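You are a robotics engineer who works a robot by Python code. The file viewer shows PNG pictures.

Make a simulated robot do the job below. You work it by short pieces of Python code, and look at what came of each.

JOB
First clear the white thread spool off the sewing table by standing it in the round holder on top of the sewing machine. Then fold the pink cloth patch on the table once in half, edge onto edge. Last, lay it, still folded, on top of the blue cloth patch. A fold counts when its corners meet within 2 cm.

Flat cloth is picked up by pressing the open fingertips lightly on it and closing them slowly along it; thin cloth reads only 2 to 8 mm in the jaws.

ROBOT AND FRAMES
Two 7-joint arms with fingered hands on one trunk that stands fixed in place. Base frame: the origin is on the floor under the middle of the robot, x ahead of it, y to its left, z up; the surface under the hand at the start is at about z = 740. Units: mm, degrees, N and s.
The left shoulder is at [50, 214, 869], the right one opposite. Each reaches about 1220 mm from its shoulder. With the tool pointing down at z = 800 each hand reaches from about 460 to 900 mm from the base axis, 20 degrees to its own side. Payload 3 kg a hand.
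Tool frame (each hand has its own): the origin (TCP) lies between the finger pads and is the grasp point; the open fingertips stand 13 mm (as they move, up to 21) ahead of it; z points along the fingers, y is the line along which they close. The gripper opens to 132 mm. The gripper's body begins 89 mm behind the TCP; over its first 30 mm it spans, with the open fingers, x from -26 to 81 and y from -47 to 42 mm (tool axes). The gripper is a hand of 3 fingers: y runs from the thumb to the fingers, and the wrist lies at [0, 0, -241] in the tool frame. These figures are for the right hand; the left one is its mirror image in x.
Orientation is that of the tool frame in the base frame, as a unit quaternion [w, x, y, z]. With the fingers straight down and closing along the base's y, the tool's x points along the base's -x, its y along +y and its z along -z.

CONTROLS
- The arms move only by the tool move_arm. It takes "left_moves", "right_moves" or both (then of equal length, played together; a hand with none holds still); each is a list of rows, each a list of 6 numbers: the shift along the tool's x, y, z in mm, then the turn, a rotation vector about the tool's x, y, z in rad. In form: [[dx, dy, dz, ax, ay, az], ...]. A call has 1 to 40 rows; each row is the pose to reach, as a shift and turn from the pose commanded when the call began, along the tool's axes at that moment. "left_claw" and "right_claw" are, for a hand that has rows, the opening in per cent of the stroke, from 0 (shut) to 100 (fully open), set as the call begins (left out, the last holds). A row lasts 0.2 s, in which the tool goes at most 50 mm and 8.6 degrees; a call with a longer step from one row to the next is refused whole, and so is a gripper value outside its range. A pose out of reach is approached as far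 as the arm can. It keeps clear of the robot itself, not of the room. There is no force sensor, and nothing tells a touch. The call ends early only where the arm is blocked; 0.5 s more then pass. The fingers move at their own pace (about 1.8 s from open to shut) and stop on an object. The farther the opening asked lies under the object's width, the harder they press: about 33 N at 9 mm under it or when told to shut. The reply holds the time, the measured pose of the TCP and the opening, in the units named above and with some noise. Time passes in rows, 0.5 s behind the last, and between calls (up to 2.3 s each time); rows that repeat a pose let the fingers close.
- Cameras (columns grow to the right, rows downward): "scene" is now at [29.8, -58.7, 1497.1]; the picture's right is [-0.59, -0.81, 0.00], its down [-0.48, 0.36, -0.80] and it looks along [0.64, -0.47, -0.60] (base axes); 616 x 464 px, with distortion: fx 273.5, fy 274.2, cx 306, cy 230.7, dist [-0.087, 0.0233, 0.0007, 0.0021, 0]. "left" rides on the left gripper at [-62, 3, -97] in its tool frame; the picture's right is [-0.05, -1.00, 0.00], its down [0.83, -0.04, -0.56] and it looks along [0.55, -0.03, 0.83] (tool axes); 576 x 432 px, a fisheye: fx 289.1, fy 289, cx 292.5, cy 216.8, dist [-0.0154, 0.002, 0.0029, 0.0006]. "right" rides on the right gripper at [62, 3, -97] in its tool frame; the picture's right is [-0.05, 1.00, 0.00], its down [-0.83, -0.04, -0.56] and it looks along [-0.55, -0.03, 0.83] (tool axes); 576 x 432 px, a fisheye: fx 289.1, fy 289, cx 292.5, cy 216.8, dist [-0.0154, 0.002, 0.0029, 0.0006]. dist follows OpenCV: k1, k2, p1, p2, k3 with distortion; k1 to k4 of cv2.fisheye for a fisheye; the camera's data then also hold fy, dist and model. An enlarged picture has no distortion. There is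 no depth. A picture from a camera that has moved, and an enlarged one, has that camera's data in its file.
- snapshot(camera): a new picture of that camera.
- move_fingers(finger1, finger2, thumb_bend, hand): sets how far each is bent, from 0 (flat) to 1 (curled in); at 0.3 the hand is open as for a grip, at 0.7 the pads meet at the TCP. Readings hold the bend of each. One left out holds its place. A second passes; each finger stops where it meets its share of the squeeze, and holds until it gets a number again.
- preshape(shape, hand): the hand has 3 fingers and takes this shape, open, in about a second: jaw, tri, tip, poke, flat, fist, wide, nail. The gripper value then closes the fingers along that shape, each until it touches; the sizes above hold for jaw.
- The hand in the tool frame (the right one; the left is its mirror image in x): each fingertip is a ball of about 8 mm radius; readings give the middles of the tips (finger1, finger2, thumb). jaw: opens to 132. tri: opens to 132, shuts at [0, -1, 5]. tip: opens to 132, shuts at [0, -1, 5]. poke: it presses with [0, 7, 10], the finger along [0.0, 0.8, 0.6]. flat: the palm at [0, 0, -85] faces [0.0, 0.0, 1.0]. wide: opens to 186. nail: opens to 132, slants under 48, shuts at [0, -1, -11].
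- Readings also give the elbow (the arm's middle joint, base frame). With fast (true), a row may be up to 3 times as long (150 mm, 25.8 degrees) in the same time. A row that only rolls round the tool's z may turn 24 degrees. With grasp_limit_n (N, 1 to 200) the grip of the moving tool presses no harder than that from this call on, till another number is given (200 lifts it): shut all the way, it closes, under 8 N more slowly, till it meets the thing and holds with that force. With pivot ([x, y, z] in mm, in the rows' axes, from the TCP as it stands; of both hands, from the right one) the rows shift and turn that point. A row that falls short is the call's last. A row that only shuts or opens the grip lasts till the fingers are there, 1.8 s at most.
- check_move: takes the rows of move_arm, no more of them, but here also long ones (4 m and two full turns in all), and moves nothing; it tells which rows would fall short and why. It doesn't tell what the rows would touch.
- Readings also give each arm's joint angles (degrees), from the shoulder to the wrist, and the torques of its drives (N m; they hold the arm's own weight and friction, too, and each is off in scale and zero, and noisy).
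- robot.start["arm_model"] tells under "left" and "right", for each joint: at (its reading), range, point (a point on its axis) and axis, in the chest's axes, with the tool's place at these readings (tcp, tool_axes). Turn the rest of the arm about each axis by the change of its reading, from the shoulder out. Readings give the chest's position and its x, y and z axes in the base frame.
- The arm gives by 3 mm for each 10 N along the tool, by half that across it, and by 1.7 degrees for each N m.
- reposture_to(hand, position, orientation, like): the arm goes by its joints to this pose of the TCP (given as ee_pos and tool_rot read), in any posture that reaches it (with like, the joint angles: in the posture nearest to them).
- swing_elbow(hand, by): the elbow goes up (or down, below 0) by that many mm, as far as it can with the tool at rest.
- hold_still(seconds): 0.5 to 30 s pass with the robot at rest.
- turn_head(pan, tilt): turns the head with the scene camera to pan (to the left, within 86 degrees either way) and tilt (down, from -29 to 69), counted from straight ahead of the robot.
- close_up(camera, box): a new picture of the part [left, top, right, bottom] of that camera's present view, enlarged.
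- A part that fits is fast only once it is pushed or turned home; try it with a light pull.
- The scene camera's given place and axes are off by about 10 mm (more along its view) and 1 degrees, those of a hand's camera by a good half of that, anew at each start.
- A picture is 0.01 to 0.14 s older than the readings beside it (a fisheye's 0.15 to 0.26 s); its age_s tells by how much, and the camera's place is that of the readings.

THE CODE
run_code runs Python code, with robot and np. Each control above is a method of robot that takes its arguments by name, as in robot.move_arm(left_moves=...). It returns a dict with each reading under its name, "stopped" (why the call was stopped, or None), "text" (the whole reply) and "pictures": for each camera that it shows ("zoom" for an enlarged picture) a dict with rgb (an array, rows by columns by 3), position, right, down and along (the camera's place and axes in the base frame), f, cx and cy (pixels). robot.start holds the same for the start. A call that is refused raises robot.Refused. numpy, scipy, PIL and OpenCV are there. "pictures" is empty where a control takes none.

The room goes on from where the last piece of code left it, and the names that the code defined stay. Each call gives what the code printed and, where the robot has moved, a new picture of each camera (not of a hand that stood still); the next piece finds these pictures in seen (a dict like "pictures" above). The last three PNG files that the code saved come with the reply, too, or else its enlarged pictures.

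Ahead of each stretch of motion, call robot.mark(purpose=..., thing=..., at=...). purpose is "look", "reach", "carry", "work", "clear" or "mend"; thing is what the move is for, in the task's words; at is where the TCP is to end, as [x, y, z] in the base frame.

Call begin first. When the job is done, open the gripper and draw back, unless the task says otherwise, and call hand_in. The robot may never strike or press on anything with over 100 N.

Request:
begin()

```text
The code runs in /workdir/runs/start0.
clock: 0.0
left_ee_pos: [428.7, -76.6, 1146.1]
left_tool_rot: [0.001, 0.393, 0.92, -0.001]
left_grip_width: 131.8
left_shape: jaw
left_bend: [0.3, 0.3, 0.3]
left_fingertips: [[-12.2, 74.1, 5.0], [11.2, 74.1, 4.9], [-0.5, -74.8, 3.9]]
left_joint angles: [-35.8, 4.1, -1.0, 18.1, 1.9, 31.8, 80.2]
left_joint torques: [0.5, -15.13, 0.2, -3.41, -0.04, 0.01, -0.08]
left_elbow: [229.7, 67.8, 1471.6]
right_ee_pos: [351.0, -402.0, 1238.0]
right_tool_rot: [0.0, 0.394, 0.919, 0.0]
right_grip_width: 131.9
right_shape: jaw
right_bend: [0.3, 0.3, 0.3]
right_fingertips: [[12.0, 73.4, 5.5], [-11.8, 73.6, 4.9], [0.1, -75.0, 3.6]]
right_joint angles: [30.7, -1.1, 0.5, 18.4, -1.1, 36.6, -74.7]
right_joint torques: [-0.31, -8.7, -0.1, -4.54, 0.04, 0.1, 0.05]
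right_elbow: [136.4, -270.9, 1516.5]
chest position: [-0.3, 0.1, 953.8]
chest axes: [[1.0, 0.0, 0.0], [0.0, 1.0, 0.0], [0.0, 0.0, 1.0]]
head pan, tilt: [-36.3, 36.8]
at 0 s; pictures: scene, right, left
```

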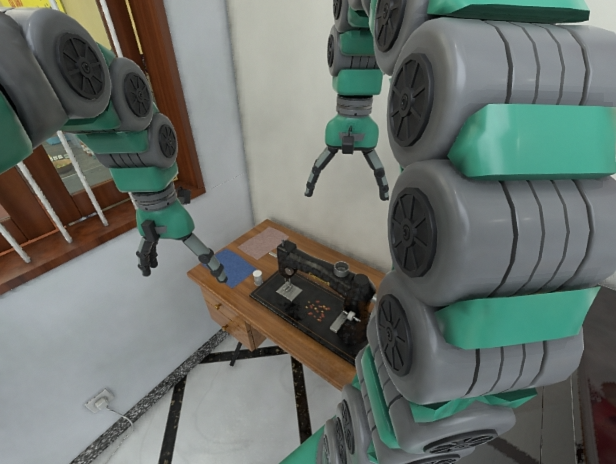

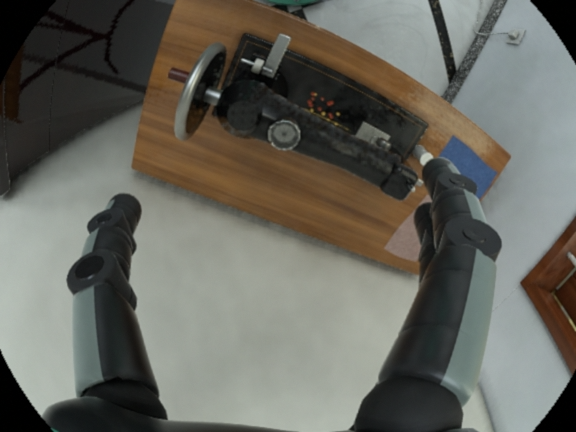

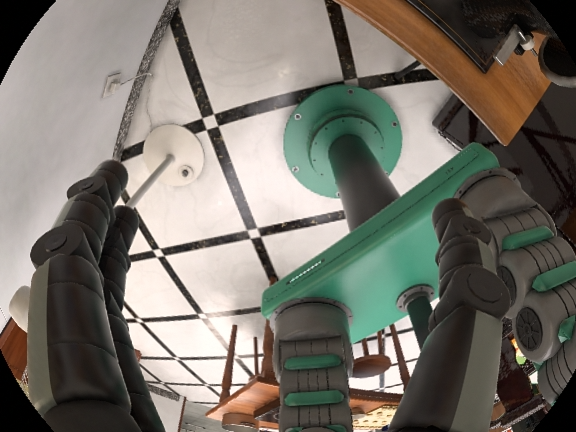

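```python
import json, cv2
from PIL import Image
st=robot.start
for k,v in st.items():
    if k not in('pictures','text'): print(k, v)
for c,p in st['pictures'].items():
    print(c,{k:v for k,v in p.items() if k!='rgb'})
z=robot.close_up(camera='scene',box=[190,205,330,310])
print({k:v for k,v in z['pictures']['zoom'].items() if k!='rgb'})
Z1=z['pictures']['zoom']
z2=robot.close_up(camera='scene',box=[270,230,400,330]); Z2=z2['pictures']['zoom']
z3=robot.close_up(camera='right',box=[200,40,520,280]); Z3=z3['pictures']['zoom']
```

```text
stopped None
clock 0.0
left_ee_pos [428.7, -76.6, 1146.1]
left_tool_rot [0.001, 0.393, 0.92, -0.001]
left_grip_width 131.8
left_shape jaw
left_bend [0.3, 0.3, 0.3]
left_fingertips [[-12.2, 74.1, 5.0], [11.2, 74.1, 4.9], [-0.5, -74.8, 3.9]]
left_joint angles [-35.8, 4.1, -1.0, 18.1, 1.9, 31.8, 80.2]
left_joint torques [0.5, -15.13, 0.2, -3.41, -0.04, 0.01, -0.08]
left_elbow [229.7, 67.8, 1471.6]
right_ee_pos [351.0, -402.0, 1238.0]
right_tool_rot [0.0, 0.394, 0.919, 0.0]
right_grip_width 131.9
right_shape jaw
right_bend [0.3, 0.3, 0.3]
right_fingertips [[12.0, 73.4, 5.5], [-11.8, 73.6, 4.9], [0.1, -75.0, 3.6]]
right_joint angles [30.7, -1.1, 0.5, 18.4, -1.1, 36.6, -74.7]
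right_joint torques [-0.31, -8.7, -0.1, -4.54, 0.04, 0.1, 0.05]
right_elbow [136.4, -270.9, 1516.5]
chest position [-0.3, 0.1, 953.8]
chest axes [[1.0, 0.0, 0.0], [0.0, 1.0, 0.0], [0.0, 0.0, 1.0]]
head pan, tilt [-36.3, 36.8]
arm_model {'left': {'at': [-35.82, 4.11, -0.99, 18.06, 1.93, 31.82, 80.15], 'range': [[-141.0, 141.0], [-24.0, 37.0], [-36.0, 36.0], [-17.0, 37.0], [-164.0, 164.0], [-39.0, 39.0], [-172.0, 172.0]], 'point': [[50.0, 213.8, -85.0], [63.2, 204.3, 150.5], [88.6, 184.3, 298.6], [229.9, 71.5, 518.3], [290.6, 26.7, 525.4], [429.8, -76.0, 433.5], [429.8, -76.0, 373.5]], 'axis': [[0.0, 0.0, 1.0], [1.7559, 2.4325, 0.0], [-1.5843, 1.1437, 0.4267], [2.3637, 3.2241, 0.1349], [-0.801, 0.5912, -0.0946], [1.7815, 2.4138, 0.0006], [0.0002, -0.0004, 1.0]], 'slides': [False, False, False, False, False, False, False], 'tcp': [429.7, -75.9, 192.2], 'tool_axes': [[-0.6912, 0.7227, 0.0004], [0.7227, 0.6912, 0.0001], [-0.0002, 0.0004, -1.0]]}, 'right': {'at': [30.66, -1.06, 0.54, 18.35, -1.15, 36.59, -74.72], 'range': [[-141.0, 141.0], [-24.0, 37.0], [-36.0, 36.0], [-17.0, 37.0], [-164.0, 164.0], [-39.0, 39.0], [-172.0, 172.0]], 'point': [[50.0, -213.7, -85.0], [46.4, -211.6, 151.5], [38.8, -207.9, 302.7], [137.1, -271.7, 561.4], [198.2, -308.4, 587.0], [351.9, -400.7, 526.4], [351.9, -400.7, 466.4]], 'axis': [[0.0, 0.0, -1.0], [1.5299, 2.5806, 0.0], [1.7177, -1.0184, 0.1107], [2.036, 3.4423, 0.075], [0.8068, -0.4845, 0.3381], [1.5447, 2.5718, -0.0001], [0.0, -0.0001, -1.0]], 'slides': [False, False, False, False, False, False, False], 'tcp': [351.9, -400.8, 285.0], 'tool_axes': [[-0.6912, 0.7227, -0.0001], [0.7227, 0.6912, 0.0], [0.0, -0.0001, -1.0]]}}
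scene {'position': array([  29.8,  -58.7, 1497.1]), 'right': array([-0.5926, -0.8055,  0.    ]), 'down': array([-0.4827,  0.3551, -0.8005]), 'along': array([ 0.6448, -0.4744, -0.5993]), 'f': 273.5, 'cx': 306.0, 'cy': 230.7, 'fy': 274.2, 'dist': array([-0.087 ,  0.0233,  0.0007,  0.0021,  0.    ]), 'model': 'radial', 'age_s': 0.024}
right {'position': array([ 311.4, -353.1, 1336.3]), 'right': array([ 7.578e-01,  6.524e-01, -4.000e-04]), 'down': array([ 0.5431, -0.6304,  0.5547]), 'along': array([ 0.3617, -0.4207, -0.832 ]), 'f': 289.1, 'cx': 292.5, 'cy': 216.8, 'fy': 289.0, 'dist': array([-0.0154,  0.002 ,  0.0029,  0.0006]), 'model': 'fisheye', 'age_s': 0.219}
left {'position': array([ 474. , -119. , 1244.4]), 'right': array([-0.6866, -0.727 , -0.0018]), 'down': array([-0.6049,  0.57  ,  0.5561]), 'along': array([-0.4032,  0.3829, -0.8311]), 'f': 289.1, 'cx': 292.5, 'cy': 216.8, 'fy': 289.0, 'dist': array([-0.0154,  0.002 ,  0.0029,  0.0006]), 'model': 'fisheye', 'age_s': 0.219}
{'position': array([  29.8,  -58.7, 1497.1]), 'right': array([-0.5926, -0.8055,  0.    ]), 'down': array([-0.4827,  0.3551, -0.8005]), 'along': array([ 0.6448, -0.4744, -0.5993]), 'f': 1177.0, 'cx': 512.0, 'cy': 113.1, 'age_s': 0.024}
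at 0 s; pictures: 002_zoom.png, 003_zoom.png, 004_zoom.png
```

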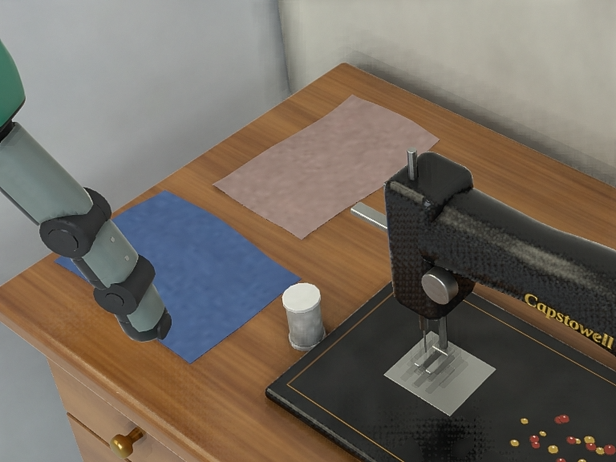

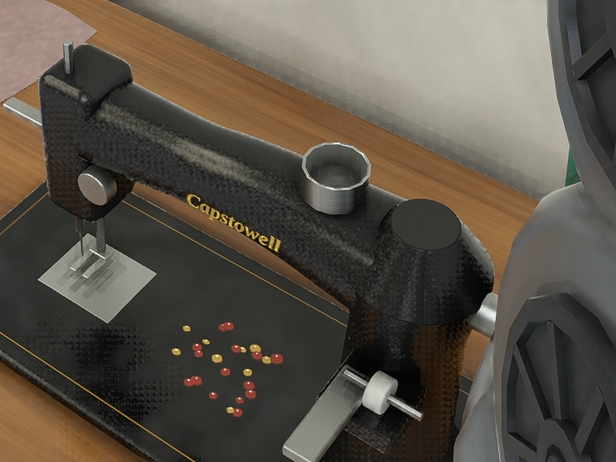

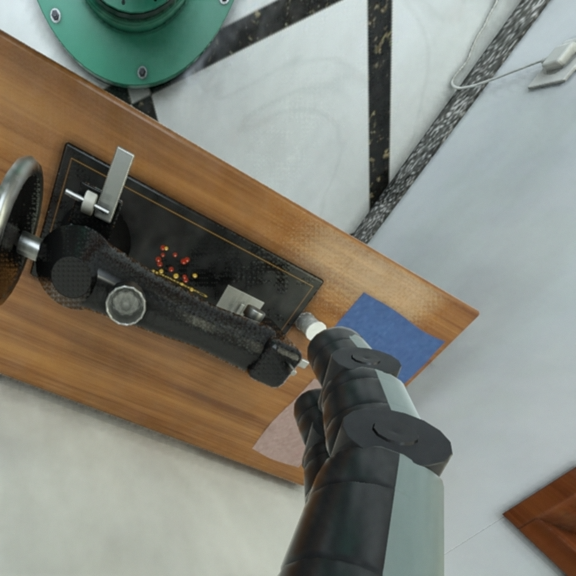

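```python
from scipy.spatial.transform import Rotation as Rot
np.set_printoptions(precision=1,suppress=True)
def ray(p,u,v):
    x=(u-p['cx'])/p['f']; y=(v-p['cy'])/p.get('fy',p['f'])
    m=p.get('model')
    if m=='radial':
        K=np.array([[p['f'],0,p['cx']],[0,p['fy'],p['cy']],[0,0,1]])
        x,y=cv2.undistortPoints(np.array([[[u,v]]],float),K,np.array(p['dist']))[0,0]
    elif m=='fisheye':
        K=np.array([[p['f'],0,p['cx']],[0,p['fy'],p['cy']],[0,0,1]])
        x,y=cv2.fisheye.undistortPoints(np.array([[[u,v]]],float),K,np.array(p['dist']))[0,0]
    d=np.array(p['right'])*x+np.array(p['down'])*y+np.array(p['along'])
    return np.array(p['position'],float),d/np.linalg.norm(d)
def onz(p,u,v,z):
    o,d=ray(p,u,v); return o+d*(z-o[2])/d[2]
def tri(*obs):
    A=np.zeros((3,3));b=np.zeros(3);rs=[]
    for p,u,v in obs:
        o,d=ray(p,u,v);M=np.eye(3)-np.outer(d,d);A+=M;b+=M@o;rs.append((o,M))
    X=np.linalg.solve(A,b)
    return X,[round(float(np.linalg.norm(M@(X-o))),1) for o,M in rs]
def proj(p,X):
    X=np.atleast_2d(np.array(X,float))-p['position']
    c=np.stack([X@p['right'],X@p['down'],X@p['along']],1)
    m=p.get('model'); K=np.array([[p['f'],0,p['cx']],[0,p.get('fy',p['f']),p['cy']],[0,0,1]])
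    if m=='radial': return cv2.projectPoints(c,np.zeros(3),np.zeros(3),K,np.array(p['dist']))[0][:,0]
    if m=='fisheye': return cv2.fisheye.projectPoints(c[None],np.zeros(3),np.zeros(3),K,np.array(p['dist']))[0][0]
    return c[:,:2]/c[:,2:]*p['f']+[p['cx'],p['cy']]
print('holder',tri((Z2,336,165),(Z3,125,305)))
print('spool top',tri((Z1,301,297),(Z3,316,330)))
print('blue corner near',tri((Z1,190,362),(Z3,364,292)))
print('table corner',tri((Z1,-2,287),(Z3,479,312)))
print('base corner',tri((Z1,266,391),(Z3,323,279)))
print('pink far r',tri((Z1,439,140),(Z3,253,448)))
print('knob top',tri((Z2,426,224),(Z3,71,277)))
for n,(u,v) in dict(p1=(214,185),p2=(353,96),p3=(439,140),p4=(303,239),b1=(163,191),b2=(302,279),b3=(190,362),b4=(56,261),sp=(306,339),t1=(345,63),t2=(0,286)).items():
    print(n,onz(Z1,u,v,740))
```

```text
holder (array([ 374.6, -432.5, 1010.6]), [6.4, 6.4])
spool top (array([ 665.9, -321.5,  807.6]), [5.8, 5.8])
blue corner near (array([ 699.8, -231.8,  759.7]), [5.1, 5.1])
table corner (array([ 861.4, -130.2,  774.4]), [4.5, 4.5])
base corner (array([ 625.1, -264.9,  772.5]), [5.7, 5.7])
pink far r (array([ 828.6, -559.9,  755. ]), [5.6, 5.6])
knob top (array([ 321.2, -448.4, 1000.4]), [5.0, 5.0])
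p1 [ 923.7 -349.3  740. ]
p2 [ 972.7 -536.3  740. ]
p3 [ 851.8 -569.1  740. ]
p4 [ 801.8 -383.   740. ]
b1 [ 945.1 -304.8  740. ]
b2 [ 755.4 -357.1  740. ]
b3 [ 724.1 -235.   740. ]
b4 [ 910. -186.  740.]
sp [ 689.3 -325.4  740. ]
t1 [1033.6 -561.3  740. ]
t2 [ 908.1 -134.6  740. ]
at 0 s; pictures: none, as the robot has not moved
```

```python
def zoom(cam,box):
    return robot.close_up(camera=cam,box=box)['pictures']['zoom']
Z4=zoom('scene',[215,215,295,295])
Z5=zoom('right',[370,110,500,270])
Z6=zoom('right',[240,95,330,175])
for Z in (Z4,Z5,Z6): print(Z['rgb'].shape,Z['f'],Z['cx'],Z['cy'])
```

```text
(462, 616, 3) 1559.5 603.1 90.5
(576, 576, 3) 806.0 -202.9 390.5
(576, 576, 3) 1715.5 336.5 803.4
at 0 s; pictures: 005_zoom.png, 006_zoom.png, 007_zoom.png
```

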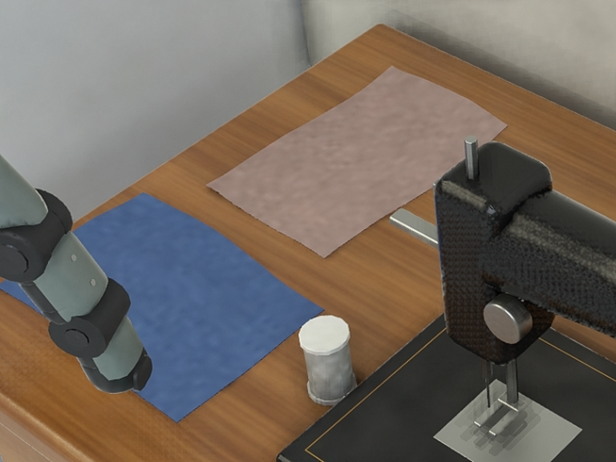

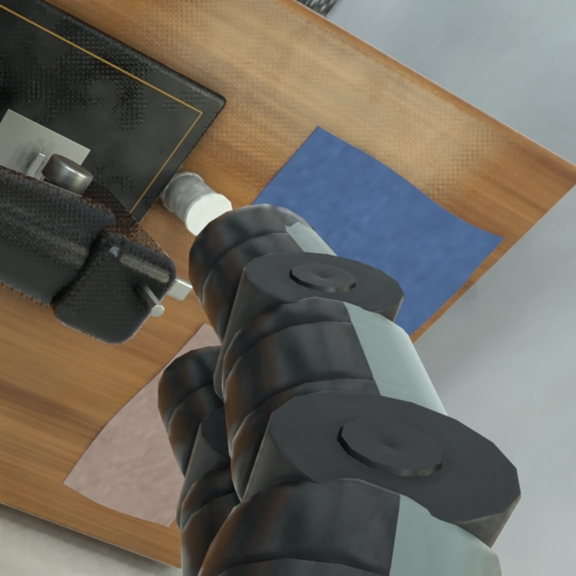

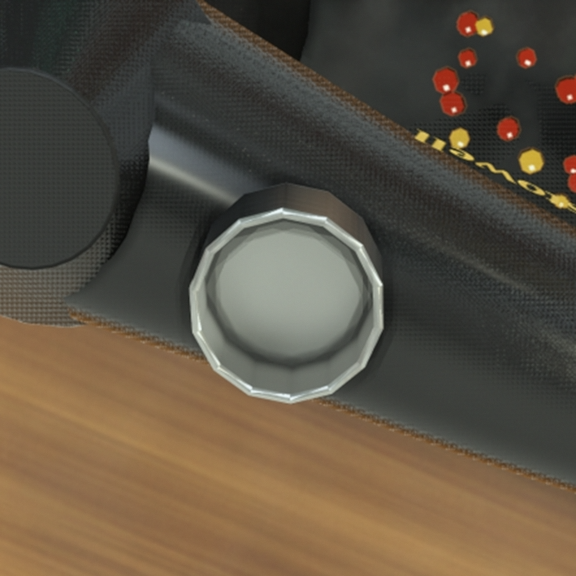

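```python
S0=robot.start['pictures']['scene']; R0=robot.start['pictures']['right']; L0=robot.start['pictures']['left']
def Rq(q): return Rot.from_quat([q[1],q[2],q[3],q[0]]).as_matrix()
def tips(r,h):
    R=Rq(r[h+'_tool_rot']); return np.array(r[h+'_fingertips'])@R.T+np.array(r[h+'_ee_pos'])
Z7=zoom('scene',[295,135,405,215])
Z8=zoom('scene',[125,220,245,300])
def draw(p,pts,name,col=(255,0,0),scale=1,r=3):
    im=np.ascontiguousarray(p['rgb']).copy()
    if scale!=1: im=cv2.resize(im,None,fx=scale,fy=scale,interpolation=cv2.INTER_CUBIC)
    for u,v in proj(p,pts):
        cv2.circle(im,(int(round((u+.5)*scale-.5)),int(round((v+.5)*scale-.5))),r,col,1)
    Image.fromarray(im).save(name)
draw(Z7,tips(st,'right'),'a.png'); draw(Z8,tips(st,'left'),'b.png')
print(proj(Z7,tips(st,'right')),proj(Z8,tips(st,'left')))
Z9=zoom('right',[160,20,440,230]); Image.fromarray(Z9['rgb']).save('c.png')
for uv in [(60,464),(150,392),(225,335)]: print('left wall foot',onz(S0,*uv,0))
```

```text
[[ 94.9 355.1]
 [104.6 321.5]
 [526.7 371. ]] [[139.3 272. ]
 [ 98.7 316.9]
 [494.9 344. ]]
left wall foot [901.8 665.8   0. ]
left wall foot [989.8 259.6  -0. ]
left wall foot [1077.6 -211.1    0. ]
at 0 s; pictures: a.png, b.png, c.png
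```

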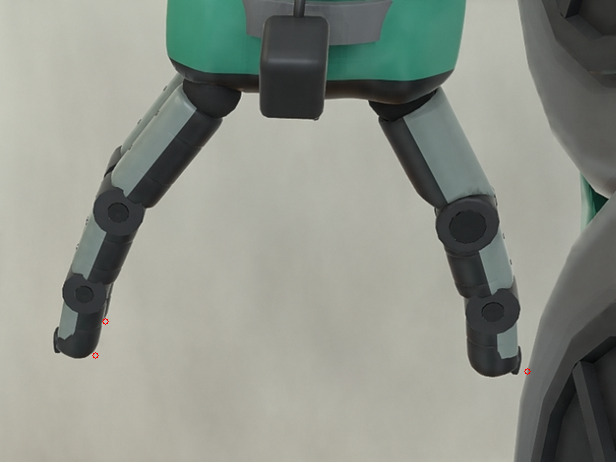

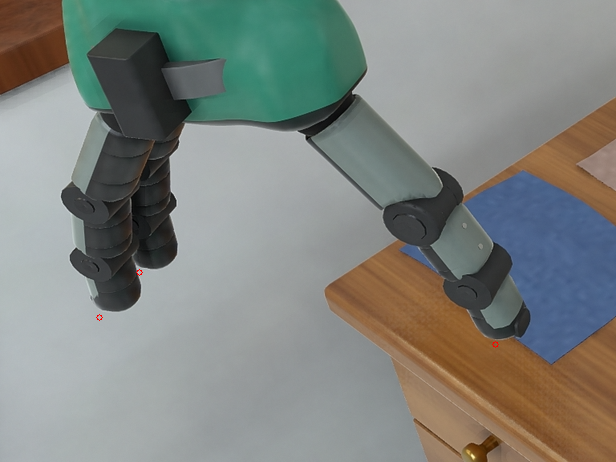

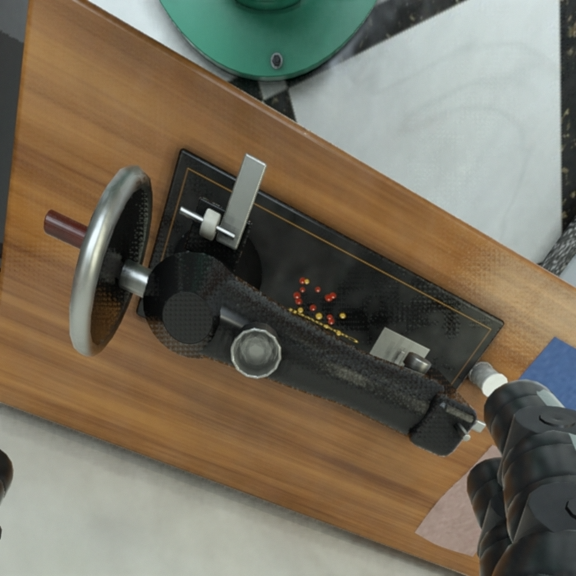

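```python
from scipy.optimize import least_squares
def corr(p,e):
    # e: shift (cam axes, mm), rotvec (cam axes, deg)
    q=dict(p); C=np.stack([p['right'],p['down'],p['along']],1).astype(float)
    U,_,Vt=np.linalg.svd(C); C=U@Vt
    q['position']=np.array(p['position'])+C@e[:3]
    C2=C@Rot.from_rotvec(np.radians(e[3:6])).as_matrix()
    q['right'],q['down'],q['along']=C2.T
    return q
# observations: name -> list of (cam, pic, u, v, sigma px)
OBS={
'holder':[('s',Z2,336,165,1.5),('r',Z6,287,305,2)],
'spooltop':[('s',Z4,324.5,333,1.5),('r',Z5,210,214,2)],
'b3':[('s',Z4,178,422,1.5),('r',Z5,318,126,1.5)],
'b4':[('s',Z1,56,261,3),('r',Z5,503,239,1.5)],
'p3':[('s',Z4,507,125,1.5),('r',Z5,64,483,1.5)],
'p4':[('s',Z4,326,258,1.5),('r',Z5,205,323,4)],
'knob':[('s',Z2,426,224,1.5),('r',Z9,184,318,1.5)],
'basec':[('s',Z1,266,391,3),('r',Z5,226,98,3)],
'tc':[('s',Z8,326,289,3),('r',Z3,480,312,2)],
'pin':[('s',Z4,471,141,2),('r',Z5,158,311,2)],
'plate1':[('s',Z4,434,437,1.5),('r',Z5,89,149,1.5)],
'plate2':[('s',Z1,451,415,1.5),('r',Z5,10,110,1.5)],
'lever':[('s',Z4,395,214,3),('r',Z5,187,293,3)],
'wind':[('s',Z2,380,391,3),('r',Z9,210,224,2)],
}
ONTAB=['b3','b4','p3','p4','tc']
tr=tips(st,'right'); tl=tips(st,'left')
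KNOWN=[('s',Z7,78,336,4,tr[0]),('s',Z7,492,354,4,tr[2]),('s',Z8,156,248,4,tl[0]),('s',Z8,117,288,4,tl[1]),('s',Z8,497,315,4,tl[2])]
def BA(OBS,ONTAB,KNOWN,verbose=True,ztsig=5):
    names=list(OBS)
    X0=[tri(*[(p,u,v) for c,p,u,v,s in OBS[n]])[0] for n in names]
    def res(x):
        E={'s':x[:6],'r':x[6:12],'l':x[12:18]}; zt=x[18]; P=x[19:].reshape(-1,3); r=[]
        r+=list(x[:6]/[7,7,15,.7,.7,.7])+list(x[6:12]/[4,4,6,.4,.4,.4])+list(x[12:18]/[4,4,6,.4,.4,.4])+[(zt-740)/ztsig]
        for n,X in zip(names,P):
            for c,p,u,v,s in OBS[n]: r+=list((proj(corr(p,E[c]),X)[0]-[u,v])/s)
            if n in ONTAB: r.append((X[2]-zt-1)/1.5)
        for c,p,u,v,s,X in KNOWN: r+=list((proj(corr(p,E[c]),X)[0]-[u,v])/s)
        return np.array(r)
    so=least_squares(res,np.r_[np.zeros(18),740,np.ravel(X0)],loss='soft_l1',f_scale=2)
    x=so.x; P=dict(zip(names,x[19:].reshape(-1,3))); E={'s':x[:6],'r':x[6:12],'l':x[12:18]}
    cov=np.linalg.inv(so.jac.T@so.jac); sd=np.sqrt(np.diag(cov))
    if verbose:
        print('cost',round(so.cost,1),'zt',round(x[18],1),'+-',round(sd[18],1))
        for i,c in enumerate('srl'): print(c,np.round(E[c],2).tolist(),np.round(sd[6*i:6*i+6],2).tolist())
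        for i,n in enumerate(names):
            print(n,P[n],sd[19+3*i:22+3*i],[np.round(proj(corr(p,E[c]),P[n])[0]-[u,v],1).tolist() for c,p,u,v,s in OBS[n]])
        print([np.round(proj(corr(p,E[c]),X)[0]-[u,v],1).tolist() for c,p,u,v,s,X in KNOWN])
    return E,P,x[18]
E,P,zt=BA(OBS,ONTAB,KNOWN)
```

```text
cost 5.0 zt 739.5 +- 4.6
s [5.97, 5.8, -19.76, -0.26, -0.02, 0.25] [3.31, 3.35, 1.91, 0.35, 0.32, 0.18]
r [4.79, -1.22, -0.62, 0.08, -0.1, -0.18] [1.86, 3.03, 3.46, 0.34, 0.29, 0.27]
l [-0.0, 0.0, -0.0, 0.0, 0.0, 0.0] [4.0, 4.0, 6.0, 0.4, 0.4, 0.4]
holder [ 376.7 -438.8  988.9] [3.7 3.5 4.4] [[0.1, 0.0], [0.0, -0.0]]
spooltop [ 671.2 -319.5  792.4] [6.4 3.3 5.6] [[0.1, 0.1], [0.1, 0.1]]
b3 [ 706.2 -227.1  740.4] [5.8 3.1 4.8] [[-0.0, -0.2], [-0.0, -0.1]]
b4 [ 896.6 -178.   740.5] [7.8 3.7 4.9] [[-0.6, -0.9], [-0.1, -0.1]]
p3 [ 834.1 -563.   740.5] [7.8 5.3 4.9] [[-0.2, 0.1], [-0.2, 0.1]]
p4 [ 784.2 -375.   740.5] [7.  4.  4.9] [[-0.2, -0.0], [-1.5, -0.0]]
knob [ 319.  -456.7  977.3] [3.4 3.8 4.8] [[0.8, -0.1], [1.1, -0.3]]
basec [ 633.  -261.2  750.8] [7.  3.2 8. ] [[0.2, 0.1], [0.1, 0.1]]
tc [ 887.2 -114.1  740.4] [8.  3.9 4.9] [[0.2, -0.4], [0.2, -0.3]]
pin [ 566.7 -374.7  988.2] [5.3 3.1 4.4] [[0.6, 0.4], [0.6, 0.3]]
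plate1 [ 588.5 -346.3  753. ] [5.6 3.3 5.7] [[0.4, 0.2], [0.5, 0.1]]
plate2 [ 523.  -366.1  753.4] [5.2 3.4 6.1] [[-1.4, -0.5], [-1.3, -0.2]]
lever [ 641.1 -362.9  890.1] [7.1 3.5 6.6] [[0.8, 0.6], [0.9, 0.4]]
wind [ 291.3 -403.1  897.1] [3.4 3.5 6. ] [[-1.0, 0.1], [-0.7, 0.1]]
[[-1.2, 3.0], [0.6, -1.8], [-0.8, -0.5], [0.0, 1.9], [0.3, -1.4]]
at 0 s; pictures: none, as the robot has not moved
```

```python
cs=lambda p:corr(p,E['s']); cr=lambda p:corr(p,E['r'])
c4=cs(Z4)
for n,(u,v) in dict(p1=(207,185),p2=(392,66),p3=(507,125),p4=(326,258),b1=(143,192),b2=(325,313),b3=(178,422),t1=(381,24)).items():
    print(n,onz(c4,u,v,740.5))
print('spool top edges',[onz(c4,u,v,792.4) for u,v in [(299,334),(350,332),(324,316),(325,351)]])
print('spool bottom', [onz(c4,u,v,740.5) for u,v in [(307,388),(356,385),(332,404)]])
c6=cr(Z6)
print('holder outer',[onz(c6,u,v,988.9) for u,v in [(190,305),(384,305),(287,208),(287,403)]])
print('holder inner',[onz(c6,u,v,988.9) for u,v in [(198,305),(376,305),(287,217),(287,395)]])
c2=cs(Z2)
print('holder outer s',[onz(c2,u,v,988.9) for u,v in [(302,165),(370,165)]])
for z in (975,970,965,960): print(z,proj(c2,[P['holder'][0]-12.5,P['holder'][1]+13.6,z]))
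c5=cr(Z5)
print('head top outline',[onz(c5,u,v,965) for u,v in [(52,308),(120,344),(175,275),(108,230)]])
print('head top outline s',[onz(c4,u,v,965) for u,v in [(437,182),(490,142),(550,172),(497,210)]])
print('table edges r',[onz(cr(Z9),u,v,740) for u,v in [(30,0),(0,405),(290,490),(470,572),(100,0),(570,310)]])
print(seen.keys() if 'seen' in globals() else None)
```

```text
p1 [ 908.7 -341.6  740.5]
p2 [ 957.1 -530.4  740.5]
p3 [ 834.2 -563.1  740.5]
p4 [ 784.1 -375.1  740.5]
b1 [ 930.  -299.6  740.5]
b2 [ 736.  -348.3  740.5]
b3 [ 705.9 -227.   740.5]
t1 [1016.1 -554.   740.5]
spool top edges [array([ 680.1, -306.2,  792.4]), array([ 662.5, -332.8,  792.4]), array([ 684.7, -326.4,  792.4]), array([ 657.4, -312.4,  792.4])]
spool bottom [array([ 682.6, -306.3,  740.5]), array([ 665.8, -333.1,  740.5]), array([ 660.8, -312.7,  740.5])]
holder outer [array([ 361.8, -451.7,  988.9]), array([ 391.6, -425.9,  988.9]), array([ 364.3, -424. ,  988.9]), array([ 390. , -454.7,  988.9])]
holder inner [array([ 363. , -450.7,  988.9]), array([ 390.4, -426.9,  988.9]), array([ 365.5, -425.3,  988.9]), array([ 388.9, -453.4,  988.9])]
holder outer s [array([ 388.7, -422.8,  988.9]), array([ 364.9, -454.7,  988.9])]
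975 [[331.5 204.3]]
970 [[330.9 210.3]]
965 [[330.3 216.2]]
960 [[329.6 222.1]]
head top outline [array([ 540.4, -411.4,  965. ]), array([ 584.5, -401.5,  965. ]), array([ 572.4, -358.8,  965. ]), array([ 527.4, -366. ,  965. ])]
head top outline s [array([ 573.7, -355.9,  965. ]), array([ 585.2, -397.1,  965. ]), array([ 544.5, -408.9,  965. ]), array([ 535.8, -369.1,  965. ])]
table edges r [array([  46.6, -385.9,  740. ]), array([ 188.8, -805.1,  740. ]), array([ 608.5, -639.7,  740. ]), array([ 987.7, -557. ,  740. ]), array([  96.5, -342.9,  740. ]), array([ 690.5, -196.6,  740. ])]
dict_keys(['scene', 'right', 'left'])
at 0 s; pictures: none, as the robot has not moved
```

```python
AM=robot.start['arm_model']; CH=np.array([-0.3,0.1,953.8])
def FK(h,q):
    m=AM[h]; R=np.eye(3); t=np.zeros(3); pts=[]
    for i in range(7):
        p=np.array(m['point'][i]); a=np.array(m['axis'][i])
        pts.append(R@p+t+CH)
        Ri=Rot.from_rotvec(a*np.radians(q[i]-m['at'][i])).as_matrix()
        t=R@(p-Ri@p)+t; R=R@Ri
    return R@np.array(m['tcp'])+t+CH, R@np.array(m['tool_axes']).T, np.array(pts)
def IK(h,pos,R,q0=None):
    m=AM[h]; lo,hi=np.array(m['range']).T; q0=np.array(m['at'] if q0 is None else q0,float)
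    def f(q):
        p,Rr,_=FK(h,q); return np.r_[p-pos,Rot.from_matrix(Rr@R.T).as_rotvec()*300,(q-q0)*0.01,q[2]*0.05]
    s=least_squares(f,np.clip(q0,lo+.1,hi-.1),bounds=(lo,hi))
    return s.x,np.linalg.norm(s.fun[:3]),np.degrees(np.linalg.norm(s.fun[3:6])/300)
def Rdown(yaw,tilt=0,tdir=0):
    # yaw: base heading of tool +y (deg); tilt: fingers lean toward heading tdir
    y=np.array([np.cos(np.radians(yaw)),np.sin(np.radians(yaw)),0]); z=np.array([0,0,-1.]); x=np.cross(y,z)
    R=np.stack([x,y,z],1); d=np.array([np.cos(np.radians(tdir)),np.sin(np.radians(tdir)),0])
    return Rot.from_rotvec(np.cross(z,d)*np.radians(tilt)).as_matrix()@R
CMD={h:(np.array(st[h+'_ee_pos'],float),Rq(st[h+'_tool_rot'])) for h in('left','right')}
def rows_for(h,poses,base=None):
    p0,R0_=base or CMD[h]
    return [list(map(float,np.r_[R0_.T@(np.array(p)-p0),Rot.from_matrix(R0_.T@R).as_rotvec()])) for p,R in poses]
print(CMD['right'][1])
for name,pos in dict(spool=[671,-319,785],holder=[377,-439,1010],near=[850,-375,750],mid=[871,-452,750],far=[893,-535,750],blue=[810,-220,750]).items():
    for tilt in (0,10,20,30):
        tdir=np.degrees(np.arctan2(pos[1]+214,pos[0]-50))
        q,e,ea=IK('right',np.array(pos),Rdown(105,tilt,tdir))
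        print(name,tilt,q,round(e,1),round(ea,1))
print(robot.check_move(right_moves=rows_for('right',[([671,-319,900],Rdown(105)),([671,-319,785],Rdown(105)),([850,-375,750],Rdown(105)),([871,-452,750],Rdown(105)),([893,-535,750],Rdown(105))]))['text'])
```

```text
[[-0.7  0.7  0. ]
 [ 0.7  0.7  0. ]
 [ 0.   0.  -1. ]]
spool 0 [  11.6   21.5   -1.4    7.5    1.2   28.5 -114.1] 0.0 0.0
spool 10 [  10.9   19.6   -1.1   12.1    1.1   21.  -114.4] 0.0 0.0
spool 20 [  10.2   18.8   -0.6   15.4    0.7   14.1 -114.6] 0.0 0.0
spool 30 [   8.8   18.6    0.5   17.9   -1.2    7.5 -113.9] 0.0 0.0
holder 0 [  31.     5.7    3.    24.2   -6.2   22.  -135.2] 0.0 0.0
holder 10 [  29.4    4.7    3.8   26.6  -10.4   16.6 -130.8] 0.0 0.0
holder 20 [  25.7    4.1    4.4   29.3  -20.1   10.6 -118.7] 0.0 0.0
holder 30 [  23.9    5.1   -1.7   32.4  -26.4    2.1 -101.6] 0.0 0.0
near 0 [  11.1   27.     0.1   -2.4   -0.    31.7 -116.4] 96.0 13.6
near 10 [  11.1   27.3    0.1   -2.4   -0.    29.4 -116.4] 72.9 9.7
near 20 [  11.1   27.7    0.1   -2.4   -0.    26.9 -116.4] 50.3 6.2
near 30 [  11.1   28.2    0.1   -2.4   -0.    24.  -116.4] 28.5 3.1
mid 0 [  15.9   27.     0.1   -2.4   -0.    30.6 -121.2] 121.9 16.9
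mid 10 [  15.9   27.3    0.1   -2.4   -0.    28.3 -121.2] 99.8 12.9
mid 20 [  15.9   27.7    0.1   -2.4   -0.    25.8 -121.2] 78.4 9.2
mid 30 [  15.9   28.2    0.1   -2.4   -0.    23.1 -121.2] 58.2 5.9
far 0 [  20.6   27.     0.1   -2.4   -0.    29.4 -125.9] 154.5 20.6
far 10 [  20.6   27.3    0.1   -2.4   -0.    27.1 -125.9] 133.7 16.5
far 20 [  20.6   27.7    0.1   -2.4   -0.    24.7 -125.9] 114.0 12.7
far 30 [  20.6   28.2    0.1   -2.4   -0.    22.  -125.9] 95.7 9.1
blue 0 [   0.2   27.     0.1   -2.4   -0.    33.3 -105.5] 59.9 8.8
blue 10 [   0.2   27.3    0.1   -2.4   -0.    31.  -105.5] 35.6 5.0
blue 20 [   0.2   27.6    0.1   -2.4   -0.    28.4 -105.5] 11.4 1.5
blue 30 [   3.4   25.    -2.1    4.2    0.4   19.5 -104.1] 0.0 0.0
right hand would fall short: row 4, 5 (row 4: the arm can't take that pose from this posture; short by 83.0 mm and 0.0 degrees; no clear posture reaches the last pose from here; it does with the tool turned by [8.0, -29.0, 0.0] degrees about the base axes)
right fingertips at the last pose, as now bent (base frame): [[863.0, -464.0, 746.0], [887.0, -458.0, 746.0], [914.0, -605.0, 747.0]]
at 0 s; pictures: scene
```

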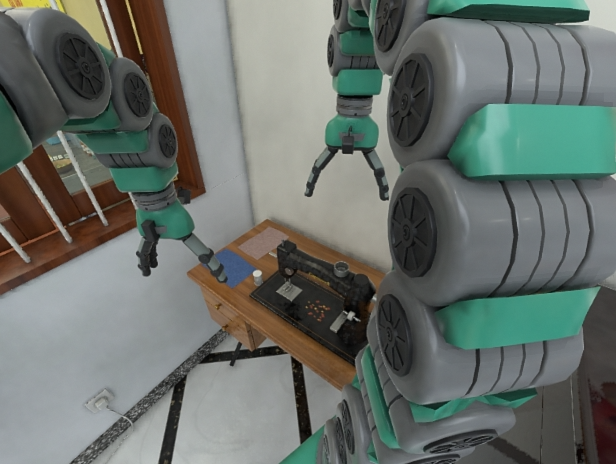

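```python
def rx(a): return Rot.from_rotvec([np.radians(a),0,0]).as_matrix()
def ry(a): return Rot.from_rotvec([0,np.radians(a),0]).as_matrix()
def rz(a): return Rot.from_rotvec([0,0,np.radians(a)]).as_matrix()
def _r(ax,a):
    c,s=np.cos(np.radians(a)),np.sin(np.radians(a))
    return np.array([[1,0,0],[0,c,-s],[0,s,c]]) if ax==0 else np.array([[c,0,s],[0,1,0],[-s,0,c]]) if ax==1 else np.array([[c,-s,0],[s,c,0],[0,0,1]])
def chain(h,q,L):
    sg=1 if h=='left' else -1
    p=np.array([50,213.75*sg,-85.])+CH; R=_r(2,sg*q[0]); pts=[p.copy()]; key=[p.copy()]
    seq=[(L[0],1,q[1],0),(L[1],1,q[1],0),(L[1],1,q[1],1),(L[2],0,-sg*q[2],0),(L[1],0,-sg*q[2],1),(L[3],1,q[3],0),(L[1],1,q[3],0),(L[1],1,q[3],0),(L[1],1,q[3],1),(L[4],2,-sg*q[4],1),(L[5],1,q[5],0),(L[1],1,q[5],0),(L[1],1,q[5],1),(60,2,-sg*q[6],1)]
    for l,ax,a,k in seq:
        p=p+R[:,2]*l; pts.append(p.copy())
        if k: key.append(p.copy())
        R=R@_r(ax,a)
    p=p+R[:,2]*181.3
    return p,R,np.array(pts),np.array(key)
def f(L):
    r=[]
    for h in('left','right'):
        p,R,pts,key=chain(h,AM[h]['at'],L)
        r+=list((key-CH-np.array(AM[h]['point'])).ravel())+list(p-CH-AM[h]['tcp'])
    return np.array(r)
s=least_squares(f,[85,76,76,76,76,40]); LL=s.x; print(LL,np.abs(s.fun).max())
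print(s.fun.reshape(2,-1,3))
for h in('left','right'):
    p,R,pts,key=chain(h,AM[h]['at'],LL); print(np.round(R.T@np.array(AM[h]['tool_axes']).T,3).tolist())
```

```text
[85.  75.8 75.7 75.8 75.7 65.5] 0.13176875466729143
[[[ 0.  -0.1  0. ]
  [-0.  -0.1  0.1]
  [ 0.  -0.1 -0. ]
  [ 0.1 -0.1 -0.1]
  [ 0.  -0.  -0. ]
  [ 0.  -0.  -0. ]
  [ 0.   0.  -0. ]
  [ 0.   0.  -0. ]]

 [[ 0.  -0.1  0. ]
  [-0.  -0.  -0. ]
  [-0.  -0.   0. ]
  [-0.  -0.  -0. ]
  [-0.1  0.  -0. ]
  [-0.  -0.   0. ]
  [-0.  -0.   0. ]
  [-0.   0.1  0.1]]]
[[-0.0, -1.0, -0.0], [1.0, -0.0, -0.0], [0.0, 0.0, 1.0]]
[[-0.0, -1.0, 0.0], [1.0, -0.0, 0.0], [-0.0, -0.0, 1.0]]
at 0 s; pictures: none, as the robot has not moved
```

```python
T0=np.array([[0,-1,0],[1,0,0],[0,0,1.]])
def FK(h,q):
    p,R,pts,key=chain(h,q,LL); return p,R@T0,pts
def IK(h,pos,R,q0=None):
    m=AM[h]; lo,hi=np.array(m['range']).T; q0=np.array(m['at'] if q0 is None else q0,float)
    def f(q):
        p,Rr,_=FK(h,q); return np.r_[p-pos,Rot.from_matrix(Rr@R.T).as_rotvec()*300,(q-q0)*0.003,q[2]*0.03]
    s=least_squares(f,np.clip(q0,lo+.1,hi-.1),bounds=(lo,hi))
    return s.x,np.linalg.norm(s.fun[:3]),np.degrees(np.linalg.norm(s.fun[3:6])/300)
for name,pos in dict(spool=[671,-319,785],holder=[377,-439,1010],near=[850,-375,750],mid=[871,-452,750],far=[893,-535,750],blue=[810,-220,750],side=[815,-470,750],side2=[930,-436,750]).items():
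    for tilt in (0,10,20,30,40):
        tdir=np.degrees(np.arctan2(pos[1]+214,pos[0]-50))
        q,e,ea=IK('right',np.array(pos),Rdown(105,tilt,tdir))
        pts=FK('right',q)[2]
        d=np.linalg.norm(pts-[565,-385,965],axis=1).min()
        print(name,tilt,q,round(e,1),round(ea,1),'dist to head',round(d))
        if e<0.5 and tilt>=20: break
c0=cs(S0)
print([onz(c0,*uv,0) for uv in [(60,464),(150,392),(225,335)]])
for uv in [(225,20),(240,130),(253,222)]:
    o,d=ray(c0,*uv); print(np.degrees(np.arctan2(d[1],d[0])),[ (o+d*t/np.hypot(d[0],d[1])) for t in (1150,1200)])
Z10=zoom('scene',[40,300,280,464]); Z11=zoom('scene',[200,130,400,280])
```

```text
spool 0 [   9.6   16.3    0.    19.6   -0.    17.5 -114.6] 0.0 0.0 dist to head 125
spool 10 [   9.3   14.3    0.3   23.5   -0.9   11.  -114.2] 0.0 0.0 dist to head 103
spool 20 [   8.9   12.8    1.1   27.    -5.8    4.5 -110.1] 0.0 0.0 dist to head 89
holder 0 [  33.9    0.8    1.    28.4   -2.2   21.3 -138. ] 0.0 0.0 dist to head 299
holder 10 [  34.    -1.6    1.2   31.3   -3.3   16.6 -137.1] 0.0 0.0 dist to head 312
holder 20 [  34.3   -3.9    1.5   34.1   -5.5   11.7 -135.2] 0.0 0.0 dist to head 322
near 0 [  11.4   32.4   -0.    -5.8   -0.    35.2 -116.4] 2.5 0.5 dist to head 101
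near 10 [  12.    25.1   -0.4    7.2    0.2   22.  -116.2] 0.0 0.0 dist to head 176
near 20 [  11.8   22.1   -0.3   13.2    0.3   13.7 -116.4] 0.0 0.0 dist to head 172
mid 0 [  16.2   32.5   -0.    -5.7   -0.    33.8 -121.2] 22.5 4.2 dist to head 76
mid 10 [  16.8   29.7   -0.4   -0.6   -0.    27.8 -120.9] 0.0 0.0 dist to head 109
mid 20 [  16.7   24.6   -0.4    8.8    0.2   16.9 -121. ] 0.0 0.0 dist to head 153
far 0 [  20.9   32.6    0.    -5.6    0.    32.  -125.9] 47.1 8.6 dist to head 73
far 10 [  20.9   32.7   -0.    -5.4    0.    29.9 -125.9] 21.3 3.8 dist to head 69
far 20 [  21.5   29.7   -0.4    0.2   -0.1   23.3 -125.6] 0.0 0.0 dist to head 102
blue 0 [   1.2   24.5   -0.5    7.6    0.3   25.3 -105.3] 0.0 0.0 dist to head 243
blue 10 [   1.    21.3   -0.4   13.5    0.4   17.3 -105.5] 0.0 0.0 dist to head 248
blue 20 [   0.7   19.2   -0.2   18.1    0.3   10.  -105.6] 0.0 0.0 dist to head 222
side 0 [  19.1   30.1   -0.4   -1.9   -0.    32.5 -123.3] 0.0 0.0 dist to head 105
side 10 [  19.    24.3   -0.3    8.4    0.2   21.1 -123.4] 0.0 0.0 dist to head 164
side 20 [  18.7   21.6   -0.2   14.1    0.2   13.  -123.5] 0.0 0.0 dist to head 154
side2 0 [  14.2   32.6   -0.    -5.6   -0.    31.8 -119.2] 50.0 9.1 dist to head 80
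side2 10 [  14.2   32.8    0.    -5.4    0.    29.7 -119.2] 24.3 4.3 dist to head 76
side2 20 [  14.8   31.1   -0.5   -2.    -0.1   24.9 -118.9] 0.0 0.0 dist to head 91
[array([888.2, 683.7,   0. ]), array([974.3, 274. ,   0. ]), array([1059.4, -199. ,    0. ])]
-22.74487701831078 [array([1071.3, -496.7, 1545.6]), array([1117.4, -516. , 1547.4])]
-22.89660537441788 [array([1070.1, -499.5, 1172.8]), array([1116.2, -519. , 1158.4])]
-22.938171512927624 [array([1069.8, -500.3,  715.1]), array([1115.8, -519.8,  680.8])]
at 0 s; pictures: 013_zoom.png, 014_zoom.png
```

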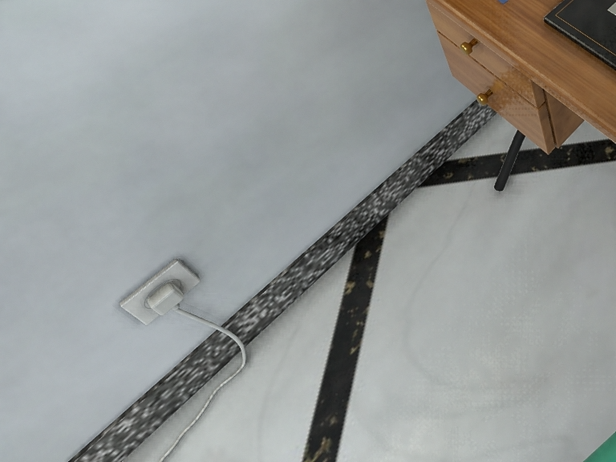

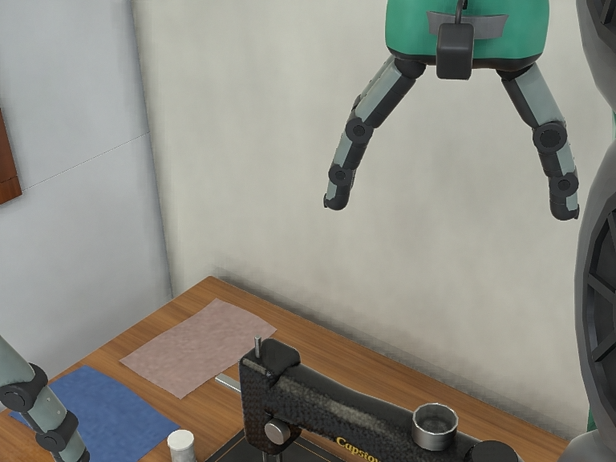

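```python
Z12=zoom('scene',[0,0,280,290]); Z13=zoom('scene',[280,0,440,210])
def draw_arm(p,h,q,name,rads=(40,)):
    im=np.ascontiguousarray(p['rgb']).copy()
    tcp,R,pts=FK(h,q)
    for i,X in enumerate(pts):
        if i<6: continue
        dep=(X-p['position'])@p['along']
        if dep<50: continue
        u,v=proj(p,X)[0]
        for r in rads: cv2.circle(im,(int(u),int(v)),int(r*p['f']/dep),(255,0,0),1)
        cv2.putText(im,str(i),(int(u),int(v)),0,0.5,(255,255,0),1)
    Image.fromarray(im).save(name)
draw_arm(cs(Z12),'left',AM['left']['at'],'a.png'); draw_arm(cs(Z13),'right',AM['right']['at'],'b.png')
```

```text
at 0 s; pictures: a.png, b.png
```

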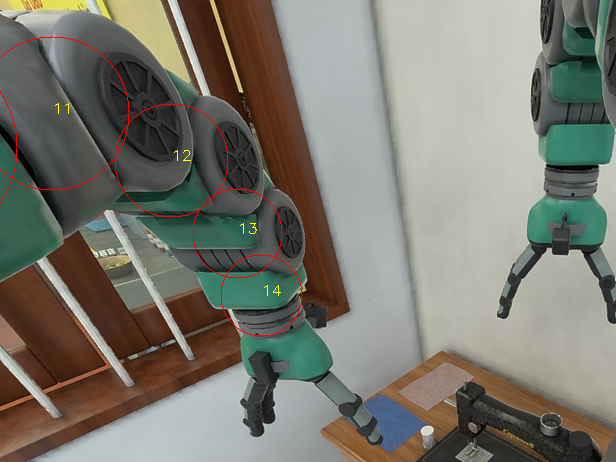

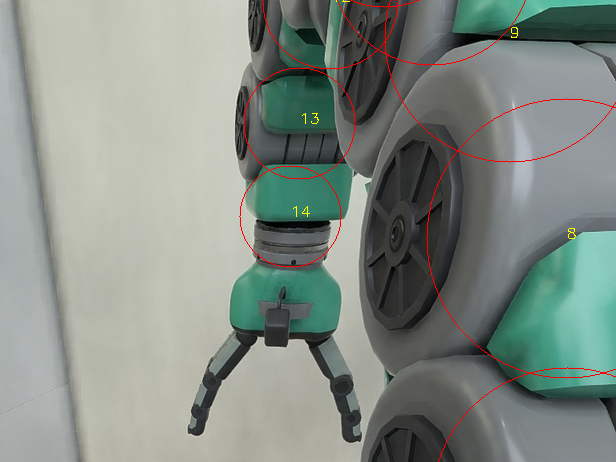

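```python
from scipy.interpolate import CubicSpline, PchipInterpolator
from scipy.spatial.transform import Slerp
def path(h,wps,v=32,w=6.5,n=None,ease=True,start=None):
    """smooth path through waypoints [(pos,R)], peak step v mm, w deg per row"""
    p0,R0_=start or CMD[h]
    Ps=np.array([p0]+[np.array(p,float) for p,R in wps]); Rs=[R0_]+[R for p,R in wps]
    rv=np.array([Rot.from_matrix(R0_.T@R).as_rotvec() for R in Rs])
    seg=np.maximum(np.maximum(np.linalg.norm(np.diff(Ps,axis=0),axis=1)/v,np.degrees(np.linalg.norm(np.diff(rv,axis=0),axis=1))/w),1e-3)
    s=np.r_[0,np.cumsum(seg)]
    fp=PchipInterpolator(s,Ps); fr=PchipInterpolator(s,rv)
    if n is None: n=max(2,int(np.ceil(s[-1]*(1.33 if ease else 1))))
    t=np.arange(1,n+1)/n
    if ease:
        a=0.25; tt=np.linspace(0,1,1001); vel=np.minimum(1,np.minimum(tt,1-tt)/a); vel=0.5-0.5*np.cos(np.pi*vel); vel=0.08+vel
        cum=np.cumsum(vel); cum=(cum-cum[0])/(cum[-1]-cum[0]); t=np.interp(t,tt,cum)
    return [(fp(x*s[-1]),R0_@Rot.from_rotvec(fr(x*s[-1])).as_matrix()) for x in t]
LAST={}
def show(r,h='right'):
    print('t',r['clock'],'stopped',r['stopped'],'pos',r[h+'_ee_pos'],'cmd',CMD[h][0],'rot err',np.round(np.degrees(Rot.from_matrix(Rq(r[h+'_tool_rot'])@CMD[h][1].T).as_rotvec()),2).tolist())
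    print(' width',r[h+'_grip_width'],'tips',r[h+'_fingertips'],'bend',r[h+'_bend']); print(' tips base',tips(r,h).round(1).tolist())
    print(' q',r[h+'_joint angles'],'tau',r[h+'_joint torques'])
def go(poses,h='right',claw=None,**kw):
    a={h+'_moves':rows_for(h,poses)}
    if claw is not None: a[h+'_claw']=claw
    r=robot.move_arm(**a,**kw)
    CMD[h]=(np.array(poses[-1][0],float),poses[-1][1]); LAST['r']=r
    if r['stopped']: print('STOPPED',r['text'])
    show(r,h); return r
def chk(poses,h='right'):
    print(robot.check_move(**{h+'_moves':rows_for(h,poses)})['text'])
# obstacle points of the machine head / lever
ul=np.array([np.cos(np.radians(15)),np.sin(np.radians(15)),0]); us=np.array([-ul[1],ul[0],0])
OBST=np.array([[x,y,z] for x,y in [(574,-356),(586,-398),(540,-411),(530,-366)] for z in (830,870,910,950,970)]+[[567,-375,988],[641,-358,890],[643,-368,890],[610,-370,890]]+[[377+t*190,-439+t*52,965] for t in np.linspace(0,1,6)],float)
def clear(poses,h='right',q0=None):
    q=q0 if q0 is not None else (LAST['r'] if LAST else st)[h+'_joint angles']
    for p,R in poses:
        q,e,ea=IK(h,p,R,q); pts=FK(h,q)[2]
        dense=np.concatenate([np.linspace(pts[i],pts[i+1],4) for i in range(5,len(pts)-1)])
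        d=np.linalg.norm(dense[:,None]-OBST[None],axis=2).min()
        loc=(OBST-p)@R
        box=lambda lo,hi:np.linalg.norm(np.maximum(0,np.maximum(np.array(lo)-loc,loc-np.array(hi))),axis=1).min()
        dh=min(box([-28,-50,-185],[28,50,-85]),box([28,-18,-135],[81,18,-85]),box([-24,-60,-89],[24,60,20]))
        nw=np.array([-0.276,0.961,0]); dw=((dense-[1016,-560,0])@nw).min()
        print(np.round(p),'q',q,'ikerr',round(e,1),'arm-axis→machine',round(d),'hand→machine',round(dh),'axis→wall',round(dw))
Rg=Rdown(-10)
pa=path('right',[([540,-345,1150],Rdown(12)),([668,-312,1010],Rdown(-8)),([673,-314,915],Rg)],v=42)
print(len(pa)); clear(pa+[(np.array([671,-319,z]),Rg) for z in (860,820,788)]); chk(pa)
```

```text
16
[ 356. -400. 1237.] q [ 31.3  -0.9   0.   18.3  -0.1  36.5 -74.1] ikerr 0.0 arm-axis→machine 455 hand→machine 252 axis→wall 336
[ 371. -396. 1233.] q [ 29.8  -0.5  -0.1  18.2   0.2  36.2 -70. ] ikerr 0.0 arm-axis→machine 451 hand→machine 248 axis→wall 336
[ 398. -387. 1224.] q [ 26.7   0.4  -0.2  17.9   0.3  35.8 -62.2] ikerr 0.0 arm-axis→machine 443 hand→machine 239 axis→wall 337
[ 434. -376. 1210.] q [ 23.2   1.6  -0.2  17.4   0.4  35.1 -52.5] ikerr 0.0 arm-axis→machine 424 hand→machine 213 axis→wall 337
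[ 470. -365. 1193.] q [ 20.1   2.9  -0.1  17.    0.3  34.4 -43.4] ikerr 0.0 arm-axis→machine 398 hand→machine 188 axis→wall 338
[ 504. -355. 1173.] q [ 17.5   4.2  -0.1  16.6   0.2  33.7 -35.2] ikerr 0.0 arm-axis→machine 372 hand→machine 166 axis→wall 338
[ 536. -346. 1153.] q [ 15.4   5.6  -0.1  16.1   0.2  33.  -27.9] ikerr 0.0 arm-axis→machine 348 hand→machine 145 axis→wall 338
[ 569. -337. 1129.] q [ 13.5   7.1  -0.1  15.5   0.1  32.3 -20.9] ikerr 0.0 arm-axis→machine 325 hand→machine 122 axis→wall 338
[ 604. -328. 1102.] q [ 11.7   8.7  -0.1  14.7   0.1  31.6 -13.8] ikerr 0.0 arm-axis→machine 301 hand→machine 96 axis→wall 337
[ 636. -319. 1071.] q [10.3 10.4 -0.  14.1  0.1 30.8 -7.7] ikerr 0.0 arm-axis→machine 279 hand→machine 73 axis→wall 336
[ 659. -314. 1038.] q [ 9.4 11.6 -0.  13.9  0.  29.8 -3.1] ikerr 0.0 arm-axis→machine 257 hand→machine 59 axis→wall 335
[ 669. -312. 1004.] q [ 9.  12.3 -0.  14.7  0.  28.1 -0.8] ikerr 0.0 arm-axis→machine 230 hand→machine 45 axis→wall 334
[ 671. -312.  966.] q [ 9.  12.7 -0.  15.9  0.  26.1  0.3] ikerr 0.0 arm-axis→machine 201 hand→machine 46 axis→wall 333
[ 673. -313.  936.] q [ 9.1 13.2 -0.  16.7  0.  24.6  0.8] ikerr 0.0 arm-axis→machine 178 hand→machine 37 axis→wall 332
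[ 673. -314.  920.] q [ 9.1 13.4  0.  17.1 -0.  23.8  0.9] ikerr 0.0 arm-axis→machine 167 hand→machine 27 axis→wall 331
[ 673. -314.  915.] q [ 9.1 13.5  0.  17.3 -0.  23.5  0.9] ikerr 0.0 arm-axis→machine 163 hand→machine 25 axis→wall 331
[ 671 -319  860] q [ 9.6 14.5  0.  18.6 -0.  20.8  0.4] ikerr 0.0 arm-axis→machine 126 hand→machine 20 axis→wall 327
[ 671 -319  820] q [ 9.6 15.4  0.  19.2 -0.  19.   0.4] ikerr 0.0 arm-axis→machine 108 hand→machine 20 axis→wall 327
[ 671 -319  788] q [ 9.6 16.2  0.  19.6 -0.  17.6  0.4] ikerr 0.0 arm-axis→machine 93 hand→machine 16 axis→wall 327
every row is in reach
right fingertips at the last pose, as now bent (base frame): [[749.0, -313.0, 911.0], [745.0, -337.0, 911.0], [600.0, -299.0, 912.0]]
at 0 s; pictures: scene
```

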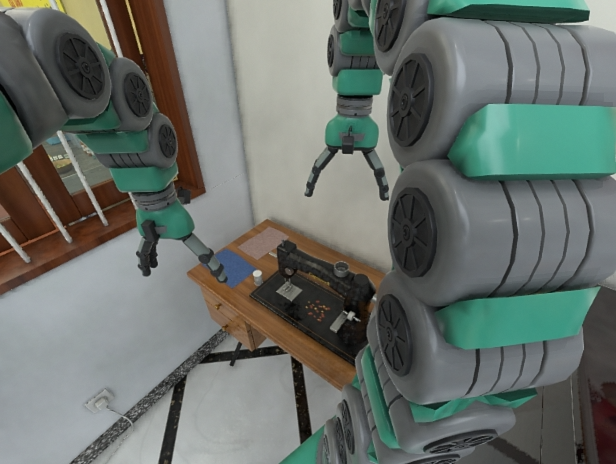

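```python
Rg=Rdown(-15)
pa=path('right',[([540,-343,1160],Rdown(10)),([668,-310,1030],Rdown(-12)),([674,-313,940],Rg)],v=42)
robot.mark(purpose='reach',thing='white thread spool',at=[671,-319,788])
r1=go(pa,claw=45)
```

```text
t 3.6 stopped None pos [672.1, -309.4, 939.7] cmd [ 674. -313.  940.] rot err [-0.05, 0.25, 0.3]
 width 58.7 tips [[12.5, 37.1, 5.7], [-12.2, 37.3, 5.1], [-0.4, -39.3, 3.9]] bend [0.52, 0.52, 0.52]
 tips base [[711.1, -306.7, 933.8], [705.1, -330.7, 934.5], [634.0, -299.8, 936.0]]
 q [25.2, 12.8, -12.9, 15.7, 20.4, 25.7, 1.3] tau [-0.85, -18.18, 3.95, -3.87, 0.05, 0.08, -0.09]
at 4 s; pictures: scene, right
```

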